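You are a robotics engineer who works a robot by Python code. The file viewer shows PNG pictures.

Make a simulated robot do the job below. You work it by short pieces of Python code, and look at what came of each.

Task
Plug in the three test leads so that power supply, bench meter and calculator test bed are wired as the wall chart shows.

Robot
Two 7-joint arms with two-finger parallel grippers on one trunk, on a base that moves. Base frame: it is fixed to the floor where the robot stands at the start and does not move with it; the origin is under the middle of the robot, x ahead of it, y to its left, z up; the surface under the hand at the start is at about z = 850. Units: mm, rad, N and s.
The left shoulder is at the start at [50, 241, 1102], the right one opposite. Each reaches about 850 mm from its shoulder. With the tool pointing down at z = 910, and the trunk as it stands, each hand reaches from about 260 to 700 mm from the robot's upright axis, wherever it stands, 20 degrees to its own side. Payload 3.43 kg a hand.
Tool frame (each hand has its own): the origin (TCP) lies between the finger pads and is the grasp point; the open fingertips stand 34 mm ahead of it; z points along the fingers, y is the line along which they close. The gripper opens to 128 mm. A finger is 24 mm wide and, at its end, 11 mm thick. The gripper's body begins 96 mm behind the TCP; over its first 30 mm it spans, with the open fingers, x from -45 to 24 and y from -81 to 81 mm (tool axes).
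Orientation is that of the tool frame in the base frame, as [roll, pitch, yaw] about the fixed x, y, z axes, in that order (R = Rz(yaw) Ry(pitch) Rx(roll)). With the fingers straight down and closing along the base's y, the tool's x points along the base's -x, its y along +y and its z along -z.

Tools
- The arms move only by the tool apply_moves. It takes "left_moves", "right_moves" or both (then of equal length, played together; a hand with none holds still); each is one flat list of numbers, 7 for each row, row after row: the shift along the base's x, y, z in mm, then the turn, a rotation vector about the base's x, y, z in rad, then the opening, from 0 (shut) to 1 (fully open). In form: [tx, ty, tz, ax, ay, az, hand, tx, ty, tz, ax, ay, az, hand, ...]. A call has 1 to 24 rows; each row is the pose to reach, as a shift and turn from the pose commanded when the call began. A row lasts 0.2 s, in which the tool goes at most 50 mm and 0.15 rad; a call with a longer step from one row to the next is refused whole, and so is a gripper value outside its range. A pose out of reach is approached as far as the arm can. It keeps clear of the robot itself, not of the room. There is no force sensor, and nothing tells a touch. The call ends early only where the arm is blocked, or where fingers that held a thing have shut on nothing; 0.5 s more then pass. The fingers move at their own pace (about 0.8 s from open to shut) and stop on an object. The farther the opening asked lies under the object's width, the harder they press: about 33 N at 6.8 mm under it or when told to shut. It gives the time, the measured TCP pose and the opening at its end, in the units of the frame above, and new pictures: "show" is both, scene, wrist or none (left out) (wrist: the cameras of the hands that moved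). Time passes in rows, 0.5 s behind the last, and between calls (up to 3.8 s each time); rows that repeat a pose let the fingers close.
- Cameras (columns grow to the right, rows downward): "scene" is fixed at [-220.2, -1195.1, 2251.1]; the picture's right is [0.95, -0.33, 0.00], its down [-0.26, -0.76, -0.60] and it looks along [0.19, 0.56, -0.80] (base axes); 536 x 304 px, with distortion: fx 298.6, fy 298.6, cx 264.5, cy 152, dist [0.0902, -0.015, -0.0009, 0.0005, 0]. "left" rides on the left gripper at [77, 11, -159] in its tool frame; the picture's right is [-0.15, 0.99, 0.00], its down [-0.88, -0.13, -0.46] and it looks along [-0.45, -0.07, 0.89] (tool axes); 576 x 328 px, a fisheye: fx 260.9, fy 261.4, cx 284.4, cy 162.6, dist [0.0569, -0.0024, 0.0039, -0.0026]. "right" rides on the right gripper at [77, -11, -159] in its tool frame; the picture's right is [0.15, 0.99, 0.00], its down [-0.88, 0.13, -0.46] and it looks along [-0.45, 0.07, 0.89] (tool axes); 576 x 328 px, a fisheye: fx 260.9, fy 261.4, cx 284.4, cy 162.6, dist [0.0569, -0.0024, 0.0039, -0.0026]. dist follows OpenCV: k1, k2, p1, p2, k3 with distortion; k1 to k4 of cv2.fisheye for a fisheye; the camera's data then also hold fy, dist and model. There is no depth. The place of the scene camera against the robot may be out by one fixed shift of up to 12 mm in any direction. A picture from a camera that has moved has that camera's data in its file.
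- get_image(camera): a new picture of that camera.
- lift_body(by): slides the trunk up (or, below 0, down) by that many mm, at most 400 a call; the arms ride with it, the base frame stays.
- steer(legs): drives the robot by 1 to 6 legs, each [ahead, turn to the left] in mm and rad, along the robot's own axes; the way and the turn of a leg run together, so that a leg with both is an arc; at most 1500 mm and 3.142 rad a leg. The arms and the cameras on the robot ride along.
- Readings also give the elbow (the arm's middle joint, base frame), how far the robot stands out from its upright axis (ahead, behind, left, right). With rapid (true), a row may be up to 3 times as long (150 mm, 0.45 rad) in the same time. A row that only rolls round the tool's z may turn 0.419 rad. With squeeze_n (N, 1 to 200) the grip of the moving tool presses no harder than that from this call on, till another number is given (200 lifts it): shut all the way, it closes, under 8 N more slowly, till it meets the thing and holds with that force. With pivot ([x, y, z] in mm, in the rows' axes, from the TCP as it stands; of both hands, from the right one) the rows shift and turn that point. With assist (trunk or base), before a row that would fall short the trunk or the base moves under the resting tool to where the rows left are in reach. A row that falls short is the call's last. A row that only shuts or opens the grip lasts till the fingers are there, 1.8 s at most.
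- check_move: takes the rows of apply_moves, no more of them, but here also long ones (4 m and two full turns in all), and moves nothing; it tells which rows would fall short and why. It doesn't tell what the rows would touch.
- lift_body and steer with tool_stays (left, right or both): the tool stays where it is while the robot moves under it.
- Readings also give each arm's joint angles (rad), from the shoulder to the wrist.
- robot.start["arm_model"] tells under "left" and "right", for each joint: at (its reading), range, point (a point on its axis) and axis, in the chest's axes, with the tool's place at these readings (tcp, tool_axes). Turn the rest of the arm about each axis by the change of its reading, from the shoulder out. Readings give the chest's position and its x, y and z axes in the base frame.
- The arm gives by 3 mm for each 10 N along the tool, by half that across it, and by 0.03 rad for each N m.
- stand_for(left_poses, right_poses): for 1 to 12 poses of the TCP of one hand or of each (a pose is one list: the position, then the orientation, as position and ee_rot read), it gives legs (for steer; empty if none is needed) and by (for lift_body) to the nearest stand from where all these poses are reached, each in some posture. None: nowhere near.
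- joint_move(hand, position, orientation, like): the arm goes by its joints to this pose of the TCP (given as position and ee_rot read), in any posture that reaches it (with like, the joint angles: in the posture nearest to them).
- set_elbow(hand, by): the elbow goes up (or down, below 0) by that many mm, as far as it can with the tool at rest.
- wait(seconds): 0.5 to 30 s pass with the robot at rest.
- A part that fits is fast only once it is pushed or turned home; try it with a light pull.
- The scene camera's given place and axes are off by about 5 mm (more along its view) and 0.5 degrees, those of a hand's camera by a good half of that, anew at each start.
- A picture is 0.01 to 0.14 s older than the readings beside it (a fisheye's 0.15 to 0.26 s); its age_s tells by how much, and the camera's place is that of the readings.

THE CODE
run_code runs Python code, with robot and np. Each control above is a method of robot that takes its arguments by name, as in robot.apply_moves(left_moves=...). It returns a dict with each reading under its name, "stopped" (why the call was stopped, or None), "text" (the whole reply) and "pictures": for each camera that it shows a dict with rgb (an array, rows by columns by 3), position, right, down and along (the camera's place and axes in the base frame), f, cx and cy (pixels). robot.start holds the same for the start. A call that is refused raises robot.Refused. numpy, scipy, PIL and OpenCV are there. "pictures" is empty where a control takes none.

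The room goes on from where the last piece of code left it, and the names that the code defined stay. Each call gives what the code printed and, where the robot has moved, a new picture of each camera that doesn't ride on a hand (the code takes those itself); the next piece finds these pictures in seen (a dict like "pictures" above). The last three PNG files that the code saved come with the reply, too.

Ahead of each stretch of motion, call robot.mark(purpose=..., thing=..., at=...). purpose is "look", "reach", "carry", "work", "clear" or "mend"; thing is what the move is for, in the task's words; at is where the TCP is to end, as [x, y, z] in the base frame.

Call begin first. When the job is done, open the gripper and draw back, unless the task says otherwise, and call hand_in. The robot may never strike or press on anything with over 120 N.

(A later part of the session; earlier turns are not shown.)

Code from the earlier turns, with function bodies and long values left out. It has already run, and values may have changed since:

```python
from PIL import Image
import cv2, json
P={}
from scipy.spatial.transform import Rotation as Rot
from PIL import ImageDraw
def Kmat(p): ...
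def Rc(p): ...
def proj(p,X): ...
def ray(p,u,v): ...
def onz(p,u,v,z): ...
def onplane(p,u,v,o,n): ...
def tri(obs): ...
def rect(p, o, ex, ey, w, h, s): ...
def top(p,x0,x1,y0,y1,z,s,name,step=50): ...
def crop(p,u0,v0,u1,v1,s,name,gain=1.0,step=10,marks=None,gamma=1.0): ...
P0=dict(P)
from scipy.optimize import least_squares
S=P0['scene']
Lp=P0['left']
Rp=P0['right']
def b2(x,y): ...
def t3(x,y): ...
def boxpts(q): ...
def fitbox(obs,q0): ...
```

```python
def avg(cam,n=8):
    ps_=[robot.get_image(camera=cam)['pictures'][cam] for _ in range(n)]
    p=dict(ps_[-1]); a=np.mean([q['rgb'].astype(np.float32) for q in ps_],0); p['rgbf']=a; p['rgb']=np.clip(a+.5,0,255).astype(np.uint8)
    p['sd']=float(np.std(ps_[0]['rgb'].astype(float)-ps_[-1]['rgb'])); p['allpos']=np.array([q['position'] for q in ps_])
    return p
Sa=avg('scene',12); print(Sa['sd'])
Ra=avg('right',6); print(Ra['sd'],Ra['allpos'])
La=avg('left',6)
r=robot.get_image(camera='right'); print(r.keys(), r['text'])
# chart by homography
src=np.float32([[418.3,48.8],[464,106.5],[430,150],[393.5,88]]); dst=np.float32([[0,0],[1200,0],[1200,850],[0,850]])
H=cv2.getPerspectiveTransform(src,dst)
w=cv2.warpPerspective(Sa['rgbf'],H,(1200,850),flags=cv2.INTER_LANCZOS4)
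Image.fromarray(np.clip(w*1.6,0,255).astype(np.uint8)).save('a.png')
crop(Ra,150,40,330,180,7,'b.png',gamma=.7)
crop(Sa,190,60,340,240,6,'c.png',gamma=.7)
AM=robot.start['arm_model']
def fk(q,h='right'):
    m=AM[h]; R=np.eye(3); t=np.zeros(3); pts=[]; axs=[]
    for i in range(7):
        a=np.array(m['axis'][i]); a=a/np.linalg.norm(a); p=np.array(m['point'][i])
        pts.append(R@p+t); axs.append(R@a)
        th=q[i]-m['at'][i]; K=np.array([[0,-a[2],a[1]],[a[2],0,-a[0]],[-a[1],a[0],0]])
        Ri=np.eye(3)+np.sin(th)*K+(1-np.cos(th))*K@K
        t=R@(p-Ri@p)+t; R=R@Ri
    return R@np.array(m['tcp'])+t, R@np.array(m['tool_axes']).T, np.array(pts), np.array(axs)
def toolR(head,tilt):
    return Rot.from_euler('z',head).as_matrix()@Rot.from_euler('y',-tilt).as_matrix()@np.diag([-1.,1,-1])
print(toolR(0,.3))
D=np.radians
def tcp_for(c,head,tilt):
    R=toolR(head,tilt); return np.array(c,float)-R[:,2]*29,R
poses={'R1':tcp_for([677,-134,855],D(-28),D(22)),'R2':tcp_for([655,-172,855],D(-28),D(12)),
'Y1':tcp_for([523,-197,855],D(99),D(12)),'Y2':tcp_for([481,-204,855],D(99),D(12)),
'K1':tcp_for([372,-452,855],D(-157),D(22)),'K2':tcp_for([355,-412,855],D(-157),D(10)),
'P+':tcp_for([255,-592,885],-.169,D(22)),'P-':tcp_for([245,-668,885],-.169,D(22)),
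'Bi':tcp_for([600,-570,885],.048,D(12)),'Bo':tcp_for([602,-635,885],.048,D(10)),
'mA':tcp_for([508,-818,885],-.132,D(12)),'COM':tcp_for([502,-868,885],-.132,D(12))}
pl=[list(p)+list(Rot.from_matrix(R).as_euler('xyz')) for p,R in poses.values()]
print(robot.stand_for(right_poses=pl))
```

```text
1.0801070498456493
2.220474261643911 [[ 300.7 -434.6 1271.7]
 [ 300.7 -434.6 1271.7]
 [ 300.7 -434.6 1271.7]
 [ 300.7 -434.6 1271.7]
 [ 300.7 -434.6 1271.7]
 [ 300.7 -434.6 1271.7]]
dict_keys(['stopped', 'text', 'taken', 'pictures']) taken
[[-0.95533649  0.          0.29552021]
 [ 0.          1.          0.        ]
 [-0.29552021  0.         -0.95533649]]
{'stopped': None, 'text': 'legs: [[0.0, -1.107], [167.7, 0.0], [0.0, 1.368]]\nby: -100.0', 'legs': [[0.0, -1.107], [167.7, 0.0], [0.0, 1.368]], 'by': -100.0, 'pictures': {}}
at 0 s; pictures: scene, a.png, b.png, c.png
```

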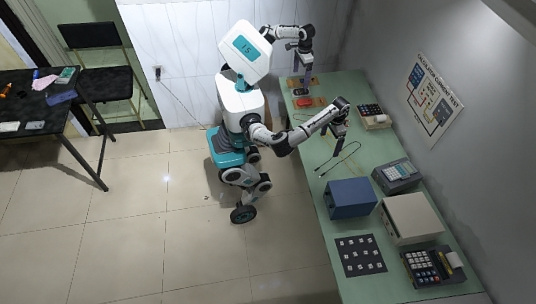

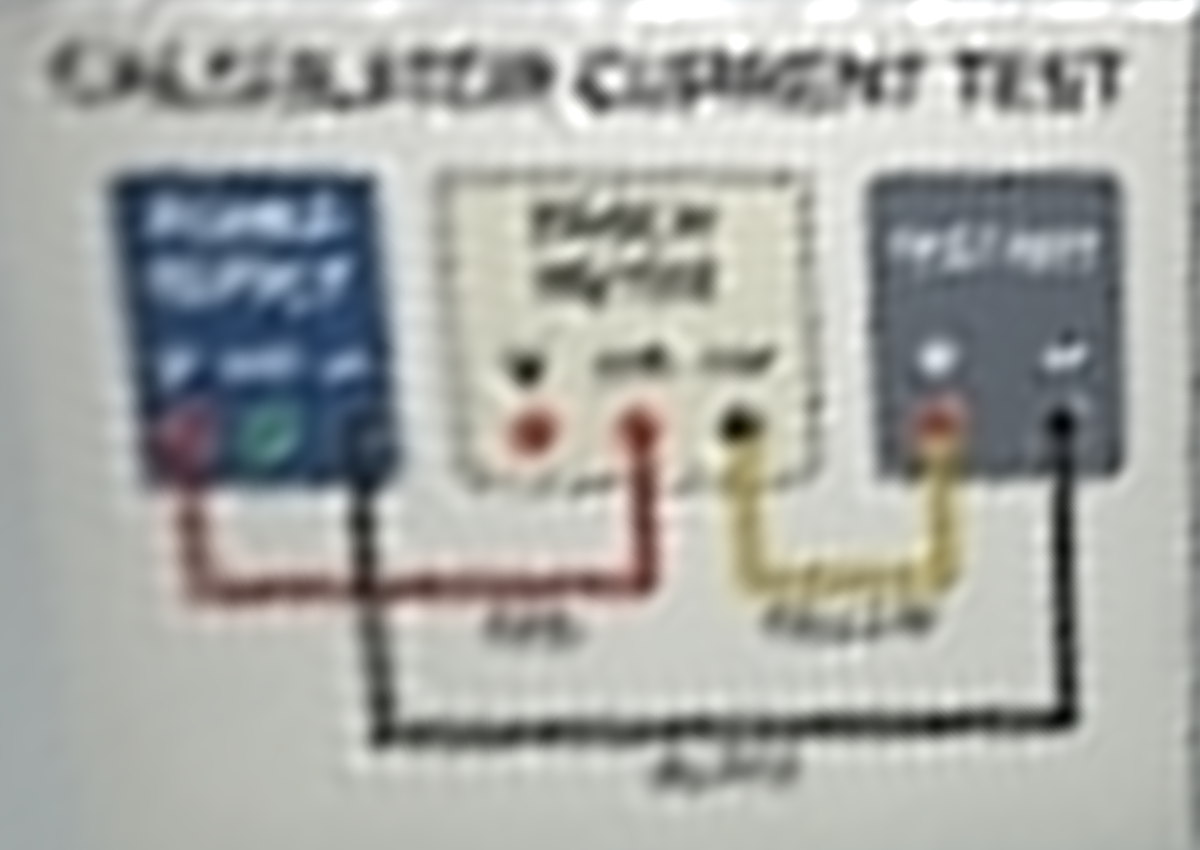

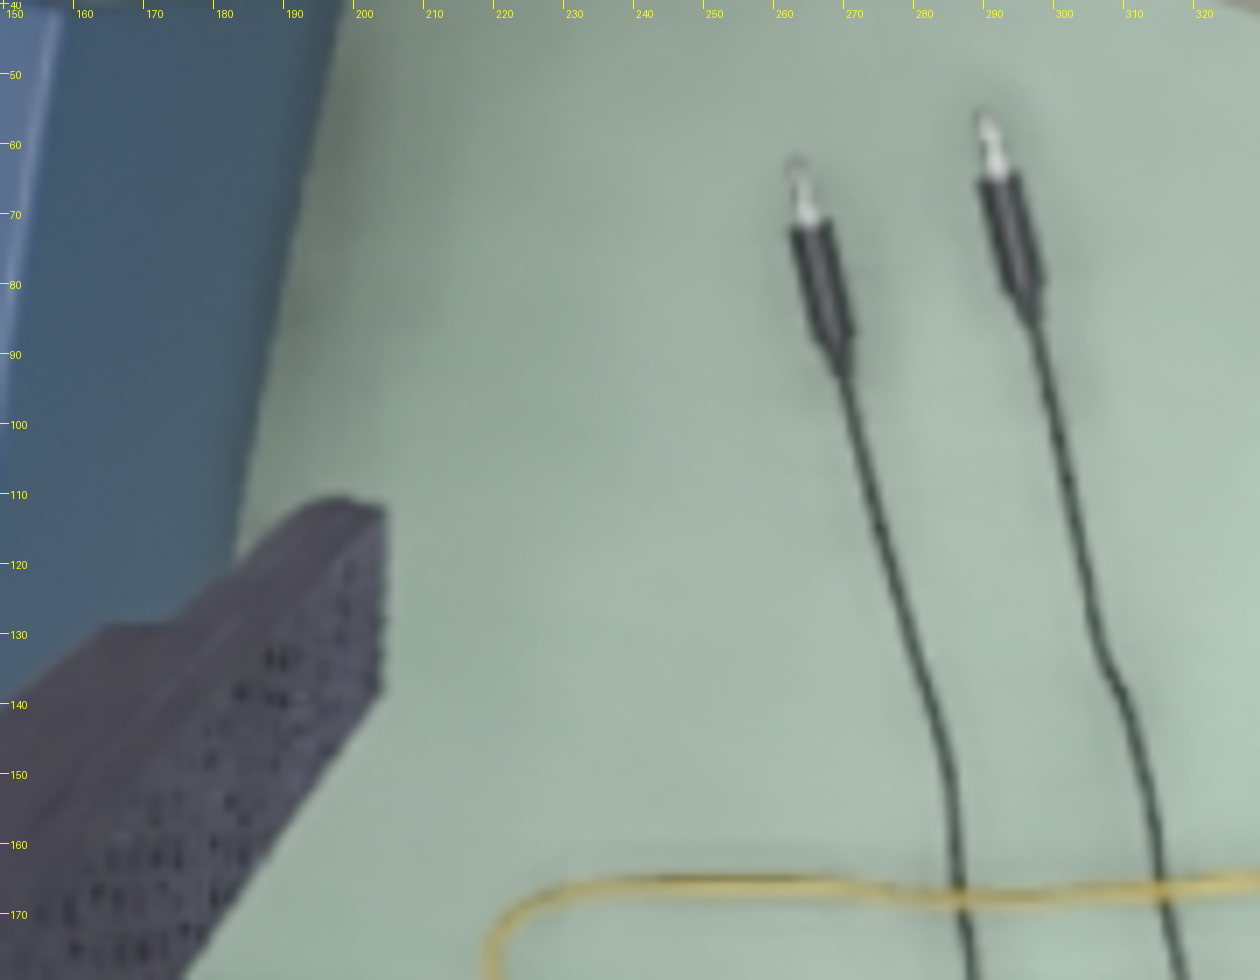

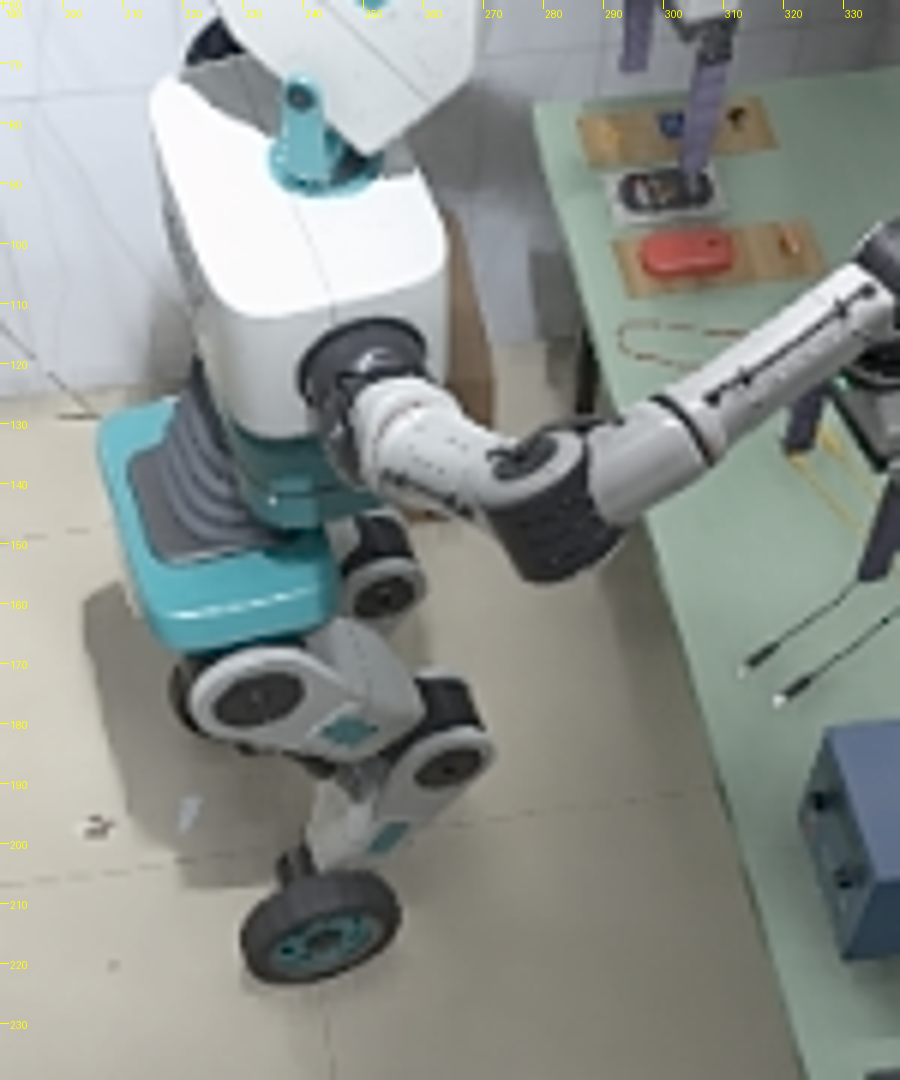

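```python
import time
for h in ['right','left']:
    p,R,pts,axs=fk(np.zeros(7),h); print(np.round(p,1),'\n',np.round(R,3),'\n',np.round(pts,1),'\n',np.round(axs,3))
# finger corners in tool frame
def rdpose(r,h='right'): return np.array(r[h+'_position'],float),Rot.from_euler('xyz',r[h+'_ee_rot']).as_matrix()
tp,tR=rdpose(robot.start)
def toolcam(p,tp,tR):
    q=dict(p); q['position']=tR.T@(p['position']-tp)
    for k in ['right','down','along']: q[k]=tR.T@p[k]
    return q
TC=toolcam(Ra,tp,tR); print({k:np.round(TC[k],4) for k in ['position','right','down','along']})
for uv,y in [((204.5,112),-64),((204.3,138.3),-64),(t3(1091,403),64),(t3(1072,477),64),(t3(495,594),-64),(t3(1172,676),64)]:
    print(np.round(onplane(TC,*uv,[0,y,0],[0,1,0]),1))
crop(Ra,90,95,230,215,8,'a.png',gamma=.6)
crop(Ra,340,115,480,235,8,'b.png',gamma=.6)
```

```text
[  49.8 -241.2 -845.9] 
 [[-1. -0. -0.]
 [-0.  1. -0.]
 [ 0. -0. -1.]] 
 [[  50.  -176.8    0. ]
 [  50.  -241.2    0. ]
 [  50.  -241.2  -93. ]
 [  70.  -241.2 -310. ]
 [  50.  -241.2 -405.9]
 [  49.9 -241.2 -609.9]
 [  49.9 -241.2 -664.9]] 
 [[ 0. -1.  0.]
 [-1.  0.  0.]
 [-0. -0. -1.]
 [ 0. -1. -0.]
 [-0. -0. -1.]
 [ 0. -1.  0.]
 [-0. -0. -1.]]
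[  50.1  241.2 -846. ] 
 [[-1.  0. -0.]
 [ 0.  1. -0.]
 [ 0. -0. -1.]] 
 [[  50.   176.7    0. ]
 [  50.   241.1    0. ]
 [  50.   241.2  -93. ]
 [  70.   241.1 -310. ]
 [  50.1  241.2 -406. ]
 [  50.1  241.2 -610. ]
 [  50.1  241.2 -665. ]] 
 [[ 0. -1.  0.]
 [ 1.  0. -0.]
 [ 0.  0.  1.]
 [ 0. -1.  0.]
 [ 0.  0.  1.]
 [ 0. -1.  0.]
 [ 0.  0.  1.]]
{'position': array([  77.5589,  -11.4858, -156.7068]), 'right': array([1.499e-01, 9.888e-01, 9.000e-04]), 'down': array([-0.8794,  0.1336, -0.4568]), 'along': array([-0.4517,  0.0677,  0.8896])}
[ 15.6 -64.   31.7]
[ -7.  -64.   33.5]
[13.5 64.  40.8]
[-8.6 64.  39. ]
[ -8.1 -64.  -48.2]
[ -9.5  64.  -46.2]
at 0 s; pictures: a.png, b.png
```

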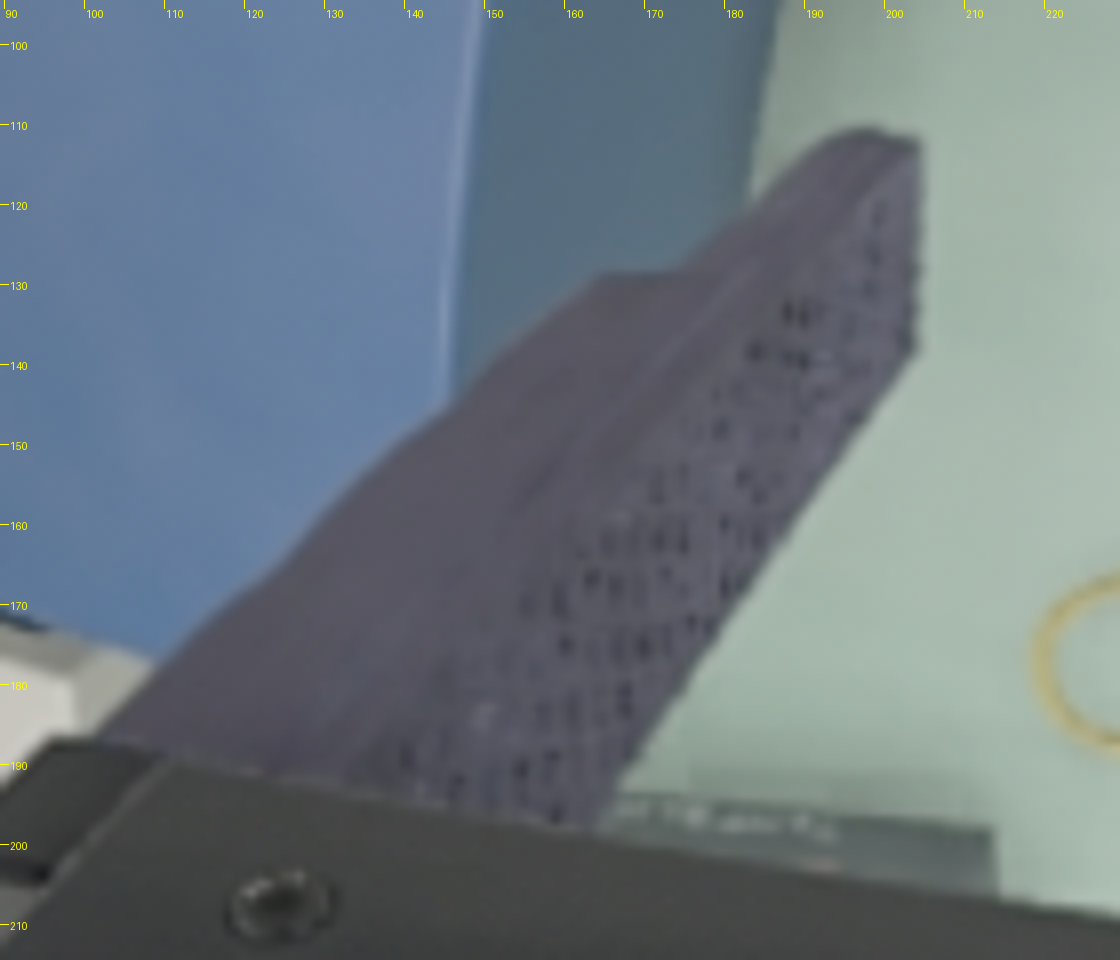

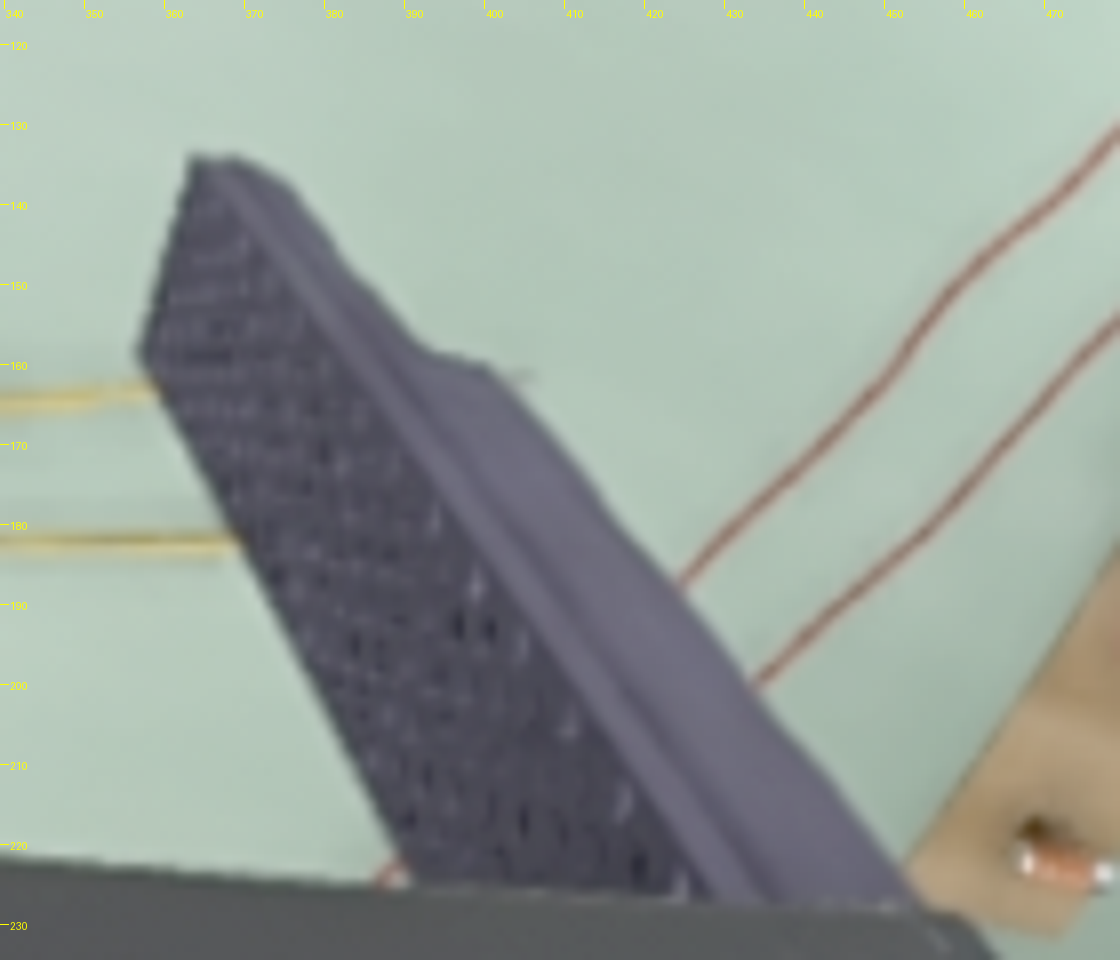

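```python
RNG=np.array(AM['right']['range'])
def Ry(a): return Rot.from_euler('y',a).as_matrix()
def Rz(a): return Rot.from_euler('z',a).as_matrix()
q4s=np.linspace(.14,2.9,800); e0=np.array([20,0,-310.]); f0=np.array([-20,0,-300.])
ws=np.array([e0+Ry(-q)@f0 for q in q4s]); wl=np.linalg.norm(ws,axis=1)
PS_=np.linspace(-np.pi,np.pi,73)[:-1]
def wrap(a): return (a+np.pi)%(2*np.pi)-np.pi
def ikall(p,R,stand):
    x,y,hd,cz=stand
    Rb=Rz(hd); p=Rb.T@(p-np.array([x,y,cz])); R=Rb.T@R
    W=p-R[:,2]*236-np.array([50,-241.2,0]); d=np.linalg.norm(W)
    if d>wl[0] or d<wl[-1]: return None
    q4=np.interp(-d,-wl,q4s); w=e0+Ry(-q4)@f0
    a=w/np.linalg.norm(w); b=W/d
    up=np.array([0,0,1.])-b*b[2]; up/=np.linalg.norm(up)
    ea=e0-a*(a@e0); ea/=np.linalg.norm(ea)
    R0=np.array([b,up,np.cross(b,up)]).T@np.array([a,ea,np.cross(a,ea)])
    R3=Rot.from_rotvec(PS_[:,None]*b).as_matrix()@R0
    el=R3@e0+np.array([50,-241.2,0])
    s=-Rot.from_matrix(R3).as_euler('YXZ')
    Rw=np.transpose(R3@Ry(-q4),(0,2,1))@R@np.diag([-1.,1,-1])
    t=-Rot.from_matrix(Rw).as_euler('ZYZ')
    out=[]
    for sb in (0,1):
        ss=s if sb==0 else np.stack([wrap(s[:,0]+np.pi),np.pi-s[:,1],wrap(s[:,2]+np.pi)],1)
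        for wb in (0,1):
            tt=t if wb==0 else np.stack([wrap(t[:,0]+np.pi),-t[:,1],wrap(t[:,2]+np.pi)],1)
            q=np.concatenate([ss,np.full((len(s),1),q4),tt],1)
            m=np.minimum(q-RNG[:,0],RNG[:,1]-q).min(1)
            out.append((sb,wb,q,m,el@Rb.T+np.array([x,y,cz])))
    return out,d
def best(p,R,stand,sbs=(0,1),wbs=(0,1)):
    o=ikall(p,R,stand)
    if o is None: return -9,None,None,None
    bb=(-9,None,None,None)
    for sb,wb,q,m,el in o[0]:
        if sb in sbs and wb in wbs:
            m=np.where((PS_>0)&(el[:,2]>1040),m,-5)
            i=m.argmax()
            if m[i]>bb[0]: bb=(m[i],q[i],el[i],o[1])
    return bb
for st in [(75,-150,.26,1002),(75,-150,.26,1102),(80,-170,0,1102),(0,0,0,1102)]:
    print(st)
    for k,(p,R) in poses.items():
        s=k.ljust(4)
        for sb in (1,0):
          for wb in (0,1):
            m,q,el,d=best(p,R,st,(sb,),(wb,)); s+=' %6.2f'%m
        m,q,el,d=best(p,R,st,(0,1),(0,))
        print(s,None if q is None else (np.round(q,2),np.round(el),round(d)))
```

```text
(75, -150, 0.26, 1002)
R1    -0.26  -0.26   0.54   0.54 (array([ 2.06,  0.25, -2.01,  1.34,  1.72, -1.47,  1.74]), array([ 465., -358., 1138.]), 503)
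R2    -0.11  -0.11   0.52   0.52 (array([ 2.07,  0.42, -1.98,  1.41,  1.84, -1.48,  1.64]), array([ 463., -410., 1135.]), 490)
Y1     0.23   0.23   0.59   0.40 (array([ 2.16,  0.84, -1.93,  1.92,  2.06, -1.34, -0.48]), array([ 423., -532., 1119.]), 383)
Y2     0.28   0.28   0.43   0.32 (array([ 2.33,  0.86, -2.07,  2.08,  2.12, -1.25, -0.42]), array([ 401., -544., 1143.]), 343)
K1     0.26   0.26  -0.03  -0.03 (array([ 0.09,  2.18, -0.01,  2.25,  2.27, -1.62, -2.74]), array([ 255., -615., 1181.]), 298)
K2     0.05   0.05  -0.13  -0.13 (array([ 0.29,  2.48, -0.13,  2.46,  2.43, -1.26, -2.82]), array([ 187., -570., 1240.]), 242)
P+    -0.60  -0.60  -0.55  -0.55 (array([-1.7 , -0.02,  2.12,  2.45,  2.16, -1.42, -0.18]), array([-108., -458., 1052.]), 244)
P-    -0.48  -0.48  -0.55  -0.55 (array([ 1.44,  3.05, -1.14,  2.2 ,  2.06, -1.46, -0.33]), array([ -96., -494., 1050.]), 311)
Bi     0.57   0.20  -0.03   0.09 (array([ 0.2 ,  1.99, -0.13,  1.68,  1.94, -1.4 ,  0.26]), array([ 254., -646., 1128.]), 436)
Bo     0.56   0.13   0.00   0.15 (array([ 0.18,  1.98, -0.19,  1.47,  1.96, -1.45,  0.05]), array([ 256., -647., 1123.]), 479)
mA     0.53   0.34  -0.15   0.02 (array([ 0.65,  2.04, -0.78,  1.14,  2.  , -1.46, -0.33]), array([ 195., -661., 1112.]), 535)
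COM    0.56   0.49  -0.09   0.06 (array([ 0.38,  2.01, -0.72,  0.83,  2.18, -1.45, -0.57]), array([ 230., -655., 1117.]), 574)
(75, -150, 0.26, 1102)
R1    -0.26  -0.26   0.57   0.57 (array([ 1.8 ,  0.3 , -1.91,  1.4 ,  1.46, -1.44,  1.85]), array([ 490., -364., 1163.]), 493)
R2    -0.14  -0.14   0.62   0.62 (array([ 1.85,  0.46, -1.94,  1.48,  1.64, -1.38,  1.74]), array([ 484., -414., 1174.]), 477)
Y1     0.16   0.16   0.53   0.34 (array([ 1.93,  0.86, -1.97,  1.99,  1.83, -1.18, -0.43]), array([ 441., -532., 1172.]), 366)
Y2     0.20   0.20   0.36   0.22 (array([ 2.08,  0.87, -2.12,  2.15,  1.84, -1.08, -0.33]), array([ 427., -541., 1197.]), 324)
K1     0.20   0.20   0.13   0.13 (array([-0.23,  2.36, -0.15,  2.32,  2.17, -1.13, -2.79]), array([ 309., -566., 1309.]), 281)
K2    -0.05  -0.05  -0.05  -0.05 (array([-0.46,  1.5 ,  0.55,  2.56,  1.74, -1.79, -2.3 ]), array([ 275., -667., 1085.]), 214)
P+    -0.43  -0.43  -0.22  -0.22 (array([-1.37, -0.03,  1.8 ,  2.58,  1.71, -1.48, -0.17]), array([-107., -459., 1045.]), 209)
P-    -0.28  -0.28  -0.23  -0.23 (array([-1.38,  0.09,  1.76,  2.3 ,  1.69, -1.49, -0.33]), array([ -95., -493., 1048.]), 285)
Bi     0.72   0.21   0.43   0.21 (array([ 0.27,  1.85, -0.37,  1.78,  1.75, -1.23,  0.33]), array([ 260., -661., 1182.]), 415)
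Bo     0.73   0.19   0.35   0.14 (array([ 0.31,  1.83, -0.44,  1.57,  1.8 , -1.28,  0.11]), array([ 258., -663., 1177.]), 459)
mA     0.63   0.42   0.27   0.15 (array([ 1.09,  1.94, -1.21,  1.25,  1.82, -1.33, -0.27]), array([ 184., -677., 1152.]), 517)
COM    0.68   0.53   0.31   0.31 (array([ 0.9 ,  1.87, -1.12,  0.97,  1.93, -1.33, -0.48]), array([ 211., -675., 1156.]), 558)
(80, -170, 0, 1102)
R1    -0.73  -0.73   0.25   0.25 (array([ 1.57, -0.15, -1.57,  0.94,  1.19, -1.57,  1.58]), array([ 433., -344., 1101.]), 562)
R2    -0.56  -0.56   0.42   0.42 (array([ 1.59,  0.02, -1.56,  1.07,  1.37, -1.58,  1.54]), array([ 440., -397., 1108.]), 545)
Y1    -0.16  -0.16   0.74   0.48 (array([ 1.8 ,  0.43, -1.83,  1.7 ,  1.87, -1.21, -0.53]), array([ 413., -523., 1164.]), 432)
Y2    -0.10  -0.10   0.63   0.40 (array([ 1.9 ,  0.47, -1.92,  1.89,  1.89, -1.11, -0.43]), array([ 401., -536., 1189.]), 391)
K1     0.27   0.27   0.37   0.37 (array([ 2.09,  0.94, -2.19,  2.12,  1.97, -1.57, -2.52]), array([ 305., -653., 1189.]), 333)
K2     0.15   0.15   0.15   0.15 (array([ 2.31,  0.93, -2.34,  2.36,  1.92, -1.3 , -2.36]), array([ 285., -651., 1225.]), 268)
P+    -0.20  -0.20  -0.20  -0.20 (array([-1.34,  0.47,  1.71,  2.71,  1.62, -1.48,  0.21]), array([-131., -570., 1045.]), 169)
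P-    -0.10  -0.10  -0.20  -0.20 (array([ 1.79,  2.66, -1.46,  2.46,  1.62, -1.47, -0.04]), array([-130., -572., 1046.]), 242)
Bi     0.38   0.25   0.63   0.28 (array([ 1.89,  1.16, -1.86,  1.63,  1.62, -1.38,  0.42]), array([ 267., -687., 1142.]), 447)
Bo     0.39   0.05   0.60   0.06 (array([ 1.91,  1.18, -1.89,  1.44,  1.66, -1.41,  0.2 ]), array([ 260., -691., 1141.]), 484)
mA     0.73   0.32   0.53   0.05 (array([-0.29,  1.8 ,  0.13,  1.26,  1.86, -1.27, -0.14]), array([ 170., -713., 1166.]), 516)
COM    0.67   0.43   0.53   0.22 (array([-0.48,  1.88,  0.15,  1.02,  2.07, -1.23, -0.37]), array([ 192., -706., 1179.]), 552)
(0, 0, 0, 1102)
R1    -0.39  -0.39   0.59   0.59 (array([ 1.61,  0.19, -1.66,  0.95,  1.28, -1.41,  1.29]), array([ 358., -279., 1112.]), 561)
R2    -0.31  -0.31   0.64   0.64 (array([ 1.75,  0.26, -1.92,  0.92,  1.7 , -1.34,  1.13]), array([ 351., -301., 1148.]), 565)
Y1     0.02   0.02   0.65   0.65 (array([ 1.82,  0.71, -1.92,  1.46,  1.97, -1.31, -1.07]), array([ 292., -428., 1157.]), 482)
Y2     0.11   0.11   0.67   0.67 (array([ 1.79,  0.84, -1.83,  1.67,  1.88, -1.34, -0.96]), array([ 268., -459., 1145.]), 440)
K1     0.07   0.35  -0.10   0.25 (array([-0.69,  2.5 ,  0.06,  1.63,  2.32, -1.25,  2.91]), array([ 223., -426., 1282.]), 448)
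K2     0.02   0.55   0.04   0.32 (array([ 1.35,  1.35, -1.27,  1.93,  1.58, -1.84, -2.96]), array([ 136., -539., 1088.]), 380)
P+     0.32   0.15  -0.09  -0.09 (array([ 1.85,  2.25, -1.58,  2.05,  1.53, -1.45, -0.04]), array([-122., -495., 1053.]), 352)
P-     0.38   0.29  -0.04  -0.04 (array([ 1.84,  2.18, -1.56,  1.75,  1.56, -1.45, -0.28]), array([-106., -506., 1060.]), 422)
Bi    -0.01   0.00   0.53   0.31 (array([ 1.78,  0.85, -1.96,  0.56,  1.92, -1.37, -0.37]), array([ 266., -462., 1140.]), 597)
Bo    -9.00  -9.00  -9.00  -9.00 None
mA    -9.00  -9.00  -9.00  -9.00 None
COM   -9.00  -9.00  -9.00  -9.00 None
at 0 s; pictures: none, as the robot has not moved
```

```python
poses['K1b']=tcp_for([372,-452,855],D(-157),D(10))
poses['K2b']=tcp_for([355,-412,855],D(-157),D(22))
poses['gap']=tcp_for([545,-680,1020],0,D(12))
poses['gap2']=tcp_for([480,-850,1020],-.13,D(12))
poses['Yh']=tcp_for([500,-230,960],D(99),D(12))
poses['R1d']=tcp_for([620,-170,855],D(40),D(22))
keys=['R2','R1d','Y1','Y2','Yh','K1b','Bi','Bo','mA','COM','gap','gap2']
import warnings; warnings.filterwarnings('ignore')
t=time.time(); res=[]
for cz in (1102,1180):
  for hd in (0,.2,.4,.6,.8):
    for sx in (100,140,180):
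      for sy in (-460,-420,-380,-340):
        o=np.array([sx,sy,0])-Rz(hd)@np.array([50,-241.2,0]); st=(o[0],o[1],hd,cz)
        for sb in (0,1):
            ms=[best(*poses[k],st,(sb,),(0,))[0] for k in keys]
            res.append((min(ms),sb,np.round(st,2),(sx,sy),np.round(ms,2)))
print(time.time()-t,keys)
for sb in (0,1):
  for cz in (1102,1180):
    for hd in (0,.2,.4,.6,.8):
        r=max([r for r in res if r[1]==sb and r[2][2]==hd and r[2][3]==cz],key=lambda r:r[0]); print(sb,r[2].tolist(),r[3],r[4].tolist())
```

```text
1.169346570968628 ['R2', 'R1d', 'Y1', 'Y2', 'Yh', 'K1b', 'Bi', 'Bo', 'mA', 'COM', 'gap', 'gap2']
0 [50.0, -138.8, 0.0, 1102.0] (100, -380) [0.45, 0.83, 0.72, 0.7, 0.66, 0.34, 0.63, 0.59, 0.57, 0.56, 0.37, 0.33]
0 [3.08, -153.54, 0.2, 1102.0] (100, -380) [0.61, 0.85, 0.71, 0.7, 0.61, 0.34, 0.57, 0.56, 0.49, 0.54, 0.27, 0.25]
0 [-39.98, -177.31, 0.4, 1102.0] (100, -380) [0.61, 0.85, 0.71, 0.68, 0.55, 0.19, 0.52, 0.49, 0.33, 0.42, 0.06, 0.08]
0 [-77.46, -249.16, 0.6, 1102.0] (100, -420) [0.59, 0.84, 0.68, 0.67, 0.52, 0.13, 0.39, 0.33, 0.11, 0.25, -0.07, -0.09]
0 [-107.86, -287.82, 0.8, 1102.0] (100, -420) [0.56, 0.81, 0.66, 0.67, 0.44, 0.05, 0.27, 0.21, -0.05, 0.02, -0.12, -0.12]
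0 [50.0, -138.8, 0.0, 1180.0] (100, -380) [0.44, 0.82, 0.77, 0.73, 0.71, 0.36, 0.75, 0.73, 0.74, 0.57, 0.49, 0.44]
0 [3.08, -153.54, 0.2, 1180.0] (100, -380) [0.62, 0.91, 0.77, 0.73, 0.68, 0.36, 0.75, 0.71, 0.74, 0.57, 0.38, 0.33]
0 [-39.98, -177.31, 0.4, 1180.0] (100, -380) [0.69, 0.91, 0.77, 0.73, 0.64, 0.36, 0.75, 0.71, 0.49, 0.57, 0.22, 0.19]
0 [-77.46, -209.16, 0.6, 1180.0] (100, -380) [0.69, 0.92, 0.77, 0.73, 0.62, 0.22, 0.52, 0.51, 0.4, 0.47, 0.11, 0.11]
0 [-107.86, -247.82, 0.8, 1180.0] (100, -380) [0.69, 0.97, 0.77, 0.73, 0.55, 0.14, 0.41, 0.38, 0.32, 0.38, 0.06, 0.06]
1 [130.0, -98.8, 0.0, 1102.0] (180, -340) [-0.27, -0.0, 0.06, 0.11, 0.21, 0.09, 0.62, 0.58, 0.74, 0.55, 0.53, 0.49]
1 [83.08, -113.54, 0.2, 1102.0] (180, -340) [-0.12, 0.13, 0.19, 0.24, 0.35, 0.09, 0.74, 0.72, 0.7, 0.66, 0.51, 0.49]
1 [40.02, -137.31, 0.4, 1102.0] (180, -340) [0.03, 0.26, 0.34, 0.34, 0.47, 0.09, 0.7, 0.68, 0.58, 0.66, 0.44, 0.46]
1 [2.54, -169.16, 0.6, 1102.0] (180, -340) [0.16, 0.44, 0.51, 0.34, 0.47, 0.09, 0.56, 0.56, 0.41, 0.52, 0.36, 0.38]
1 [-67.86, -207.82, 0.8, 1102.0] (140, -340) [0.23, 0.59, 0.67, 0.5, 0.6, 0.23, 0.5, 0.51, 0.37, 0.36, 0.32, 0.39]
1 [130.0, -98.8, 0.0, 1180.0] (180, -340) [-0.31, -0.11, -0.05, -0.01, 0.18, 0.12, 0.51, 0.47, 0.86, 0.28, 0.66, 0.63]
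1 [83.08, -113.54, 0.2, 1180.0] (180, -340) [-0.17, 0.01, 0.08, 0.13, 0.34, 0.12, 0.82, 0.84, 0.8, 0.67, 0.61, 0.62]
1 [40.02, -137.31, 0.4, 1180.0] (180, -340) [-0.06, 0.14, 0.23, 0.26, 0.4, 0.12, 0.77, 0.78, 0.61, 0.67, 0.52, 0.53]
1 [2.54, -169.16, 0.6, 1180.0] (180, -340) [0.06, 0.28, 0.38, 0.37, 0.4, 0.12, 0.58, 0.59, 0.46, 0.56, 0.38, 0.4]
1 [-27.86, -207.82, 0.8, 1180.0] (180, -340) [0.18, 0.49, 0.53, 0.37, 0.4, 0.12, 0.38, 0.4, 0.3, 0.4, 0.24, 0.26]
at 0 s; pictures: none, as the robot has not moved
```

```python
def rows_from(p0,R0,lst):
    out=[]
    for p,R,g in lst:
        out+=list(np.asarray(p,float)-p0)+list(Rot.from_matrix(R@R0.T).as_rotvec())+[float(g)]
    return [float(x) for x in out]
def virt(p,R,st):
    Rb=Rz(st[2]); return Rb.T@(p-np.array([st[0],st[1],st[3]]))+np.array([0,0,1102.]),Rb.T@R
stB=(30,-160,.1,1180)
p0=np.array([377.5,-423.5,1114.5]);R0=toolR(0,0)
for seq in (['Yh','Y2','Yh','gap','gap2','COM','gap2','gap','K1b','gap','Bo'],['R2','gap','gap2','mA']):
    r=robot.check_move(right_moves=rows_from(p0,R0,[virt(*poses[k],stB)+(0.3,) for k in seq])); print(r)
pl0=np.array([370.6,-42.4,1224.])
print(robot.check_move(left_moves=rows_from(pl0,R0,[([370,230,1130],R0,1)])))
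for k in keys: 
    m,q,el,d=best(*poses[k],stB,(0,),(0,)); print(k,round(m,2),np.round(q,2),np.round(el),round(d))
```

```text
{'stopped': None, 'text': 'right hand would fall short: row 2, 3, 9, 10 (row 2: joint 1, 2 at its end (1 is at the shoulder); short by 62.0 mm and 0.0 rad; another posture of the arm reaches the last pose; with assist the robot looks for a place from which the rows are in reach)', 'right hand would fall short': 'row 2, 3, 9, 10 (row 2: joint 1, 2 at its end (1 is at the shoulder); short by 62.0 mm and 0.0 rad; another posture of the arm reaches the last pose; with assist the robot looks for a place from which the rows are in reach)', 'pictures': {}}
{'stopped': None, 'text': 'right hand would fall short: row 1, 2 (row 1: joint 1, 2 at its end (1 is at the shoulder); short by 185.0 mm and 0.227 rad; another posture of the arm reaches the last pose; with assist the robot looks for a place from which the rows are in reach)', 'right hand would fall short': 'row 1, 2 (row 1: joint 1, 2 at its end (1 is at the shoulder); short by 185.0 mm and 0.227 rad; another posture of the arm reaches the last pose; with assist the robot looks for a place from which the rows are in reach)', 'pictures': {}}
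{'stopped': None, 'text': 'every row is in reach', 'every row is in reach': '', 'pictures': {}}
R2 0.49 [ 1.43  0.09 -1.53  0.92  1.23 -1.47  1.43] [ 411. -373. 1136.] 565
R1d 0.88 [ 1.43  0.48 -1.62  1.49  1.28 -1.1   0.47] [ 396. -493. 1139.] 475
Y1 0.77 [ 1.52  0.55 -1.71  1.59  1.65 -1.23 -0.61] [ 391. -512. 1164.] 456
Y2 0.73 [ 1.61  0.61 -1.83  1.78  1.65 -1.15 -0.49] [ 383. -531. 1184.] 415
Yh 0.69 [ 1.82  0.68 -1.77  1.75  1.87 -1.32 -0.6 ] [ 367. -549. 1239.] 421
K1b 0.34 [ 1.93  1.22 -2.22  2.17  1.6  -1.39 -2.54] [ 250. -667. 1212.] 319
Bi 0.75 [ 1.58  1.21 -1.69  1.48  1.51 -1.26  0.34] [ 260. -663. 1178.] 477
Bo 0.72 [ 1.56  1.21 -1.67  1.27  1.58 -1.29  0.11] [ 258. -665. 1177.] 514
mA 0.74 [ 1.39  1.5  -1.5   1.08  1.65 -1.26 -0.2 ] [ 177. -697. 1174.] 544
COM 0.74 [ 1.62  1.41 -1.8   0.78  1.8  -1.26 -0.43] [ 203. -690. 1179.] 580
gap 0.43 [ 2.2   1.4  -1.99  1.41  1.62 -1.57  0.1 ] [ 196. -689. 1215.] 490
gap2 0.36 [ 2.12  1.49 -1.8   0.95  1.49 -1.65 -0.32] [ 175. -697. 1199.] 560
at 0 s; pictures: scene
```

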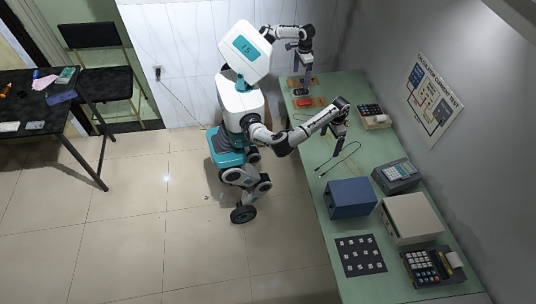

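```python
from scipy.spatial.transform import Slerp
from scipy.ndimage import gaussian_filter1d
def plan(p0,R0,g0,wps,vmax=45,wmax=.135,rnd=0.8,acc=2.0):
    """wps: list of (p,R,g[,speedfactor]); returns rows (p,R,g) on a rounded path with eased ends"""
    P_=[np.array(p0,float)]+[np.array(w[0],float) for w in wps]; Rs=[R0]+[w[1] for w in wps]; G=[g0]+[w[2] for w in wps]
    T=[0]
    for i,w in enumerate(wps):
        sf=w[3] if len(w)>3 else 1
        T.append(T[-1]+max(np.linalg.norm(P_[i+1]-P_[i])/vmax/sf,Rot.from_matrix(Rs[i+1]@Rs[i].T).magnitude()/wmax,1e-3))
    n=2000; tt=np.linspace(0,T[-1],n); tt[-1]=T[-1]
    X=np.stack([np.interp(tt,T,[p[k] for p in P_]) for k in range(3)]+[np.interp(tt,T,G)],1)
    Q=Slerp(T,Rot.from_matrix(np.array(Rs)))(tt).as_matrix().reshape(n,9)
    X=np.concatenate([X,Q],1)
    if len(wps)>1 and rnd>0:
        sg=min(rnd/T[-1]*n,n/5); Xp=np.concatenate([2*X[0]-X[:0:-1],X,2*X[-1]-X[-2::-1]])
        X=gaussian_filter1d(Xp,sg,axis=0)[n-1:2*n-1]
    a=min(acc,T[-1]); N=max(int(np.ceil(T[-1]+a)),1)
    u=np.linspace(0,N,1001); v=np.minimum(1,np.minimum(u,N-u)/max(a,1e-3)); s=np.concatenate([[0],np.cumsum((v[1:]+v[:-1])/2)]); s/=s[-1]
    out=[]
    for k in range(1,N+1):
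        f=np.interp(k,u,s)*T[-1]; x=np.array([np.interp(f,tt,X[:,j]) for j in range(13)])
        U,_,Vt=np.linalg.svd(x[4:].reshape(3,3)); out.append((x[:3],U@Vt,float(np.clip(x[3],0,1))))
    out[-1]=(P_[-1],Rs[-1],G[-1])
    return out
RL=Rot.from_euler('x',-.45).as_matrix()@toolR(0,.3)
lrows=rows_from(pl0,R0,plan(pl0,R0,1,[([380,250,1120],RL,1)]))
print(len(lrows)//7,robot.check_move(left_moves=lrows)['text'])
robot.mark(purpose='clear',thing='left hand, out of the way of the test leads',at=[380,250,1120])
r=robot.apply_moves(left_moves=lrows); print(r['text'])
robot.mark(purpose='reach',thing='test leads and instruments',at=[450,-540,1190])
r=robot.lift_body(by=75); print(r['text'])
r=robot.steer(legs=[[0,-1.36],[165,0],[0,1.46]]); print(r['text'])
rB=r
V={}
V['B0']=avg('right',6); V['B0']['r']=r
LB=avg('left',4)
crop(V['B0'],0,0,576,328,3,'a.png',step=20,gamma=.8); crop(LB,0,0,576,328,3,'b.png',step=20,gamma=.8)
print(toolcam(V['B0'],*rdpose(r))['position'])
```

```text
9 every row is in reach
clock: 2.2
left_position: [379.5, 251.0, 1118.9]
left_ee_rot: [-2.673, 0.273, -3.012]
left_width: 127.8
left_joint angles: [2.145, 1.293, -1.424, 2.025, 2.108, -1.569, 0.96]
left_elbow: [136.1, 533.8, 1162.1]
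right_position: [378.3, -423.3, 1114.9]
right_ee_rot: [3.141, 0.0, 3.138]
right_width: 128.1
right_joint angles: [-0.14, 2.169, 0.445, 1.62, 2.19, -1.772, 0.295]
right_elbow: [94.2, -490.7, 1279.6]
left joints allow a turn about the tool's z of: [4.014, -2.094]
trunk travel left (down, up): [-273.0, 128.0]
robot x, y, heading: [-2.1, 1.9, 0.0]
stands out: [422.0, 280.0, 598.0, 562.0]
chest position: [-0.3, -0.6, 1102.4]
chest axes: [[1.0, 0.0, 0.0], [0.0, 1.0, 0.0001], [0.0, -0.0001, 1.0]]
clock: 3.7
left_position: [381.3, 250.6, 1193.8]
left_ee_rot: [-2.676, 0.272, -3.011]
left_width: 127.8
left_joint angles: [2.164, 1.29, -1.445, 2.023, 2.11, -1.569, 0.96]
left_elbow: [134.7, 535.4, 1234.2]
right_position: [376.9, -424.3, 1190.3]
right_ee_rot: [3.141, 0.0, 3.138]
right_width: 128.1
right_joint angles: [-0.141, 2.171, 0.449, 1.618, 2.19, -1.773, 0.293]
right_elbow: [93.5, -494.0, 1356.1]
trunk travel left (down, up): [-348.0, 53.0]
robot x, y, heading: [-2.1, 1.9, 0.0]
stands out: [423.0, 280.0, 597.0, 562.0]
chest position: [0.4, 0.1, 1177.2]
chest axes: [[1.0, 0.0, -0.0002], [0.0, 1.0, 0.0], [0.0002, 0.0, 1.0]]
clock: 12.1
left_position: [389.1, 122.8, 1193.7]
left_ee_rot: [-2.675, 0.273, -2.916]
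left_width: 127.8
left_joint angles: [2.161, 1.29, -1.44, 2.025, 2.11, -1.567, 0.962]
left_elbow: [119.8, 381.8, 1236.8]
right_position: [449.1, -550.0, 1190.8]
right_ee_rot: [-3.14, 0.0, -3.047]
right_width: 128.1
right_joint angles: [-0.143, 2.173, 0.449, 1.616, 2.192, -1.773, 0.293]
right_elbow: [173.0, -645.7, 1356.6]
trunk travel left (down, up): [-348.0, 54.0]
robot x, y, heading: [33.0, -170.4, 0.091]
stands out: [423.0, 280.0, 597.0, 561.0]
chest position: [33.0, -162.9, 1177.0]
chest axes: [[0.9956, 0.0934, 0.0], [-0.0934, 0.9956, 0.0001], [0.0, -0.0001, 1.0]]
[  76.70637925  -10.44963591 -156.38355569]
at 12 s; pictures: scene, a.png, b.png
```

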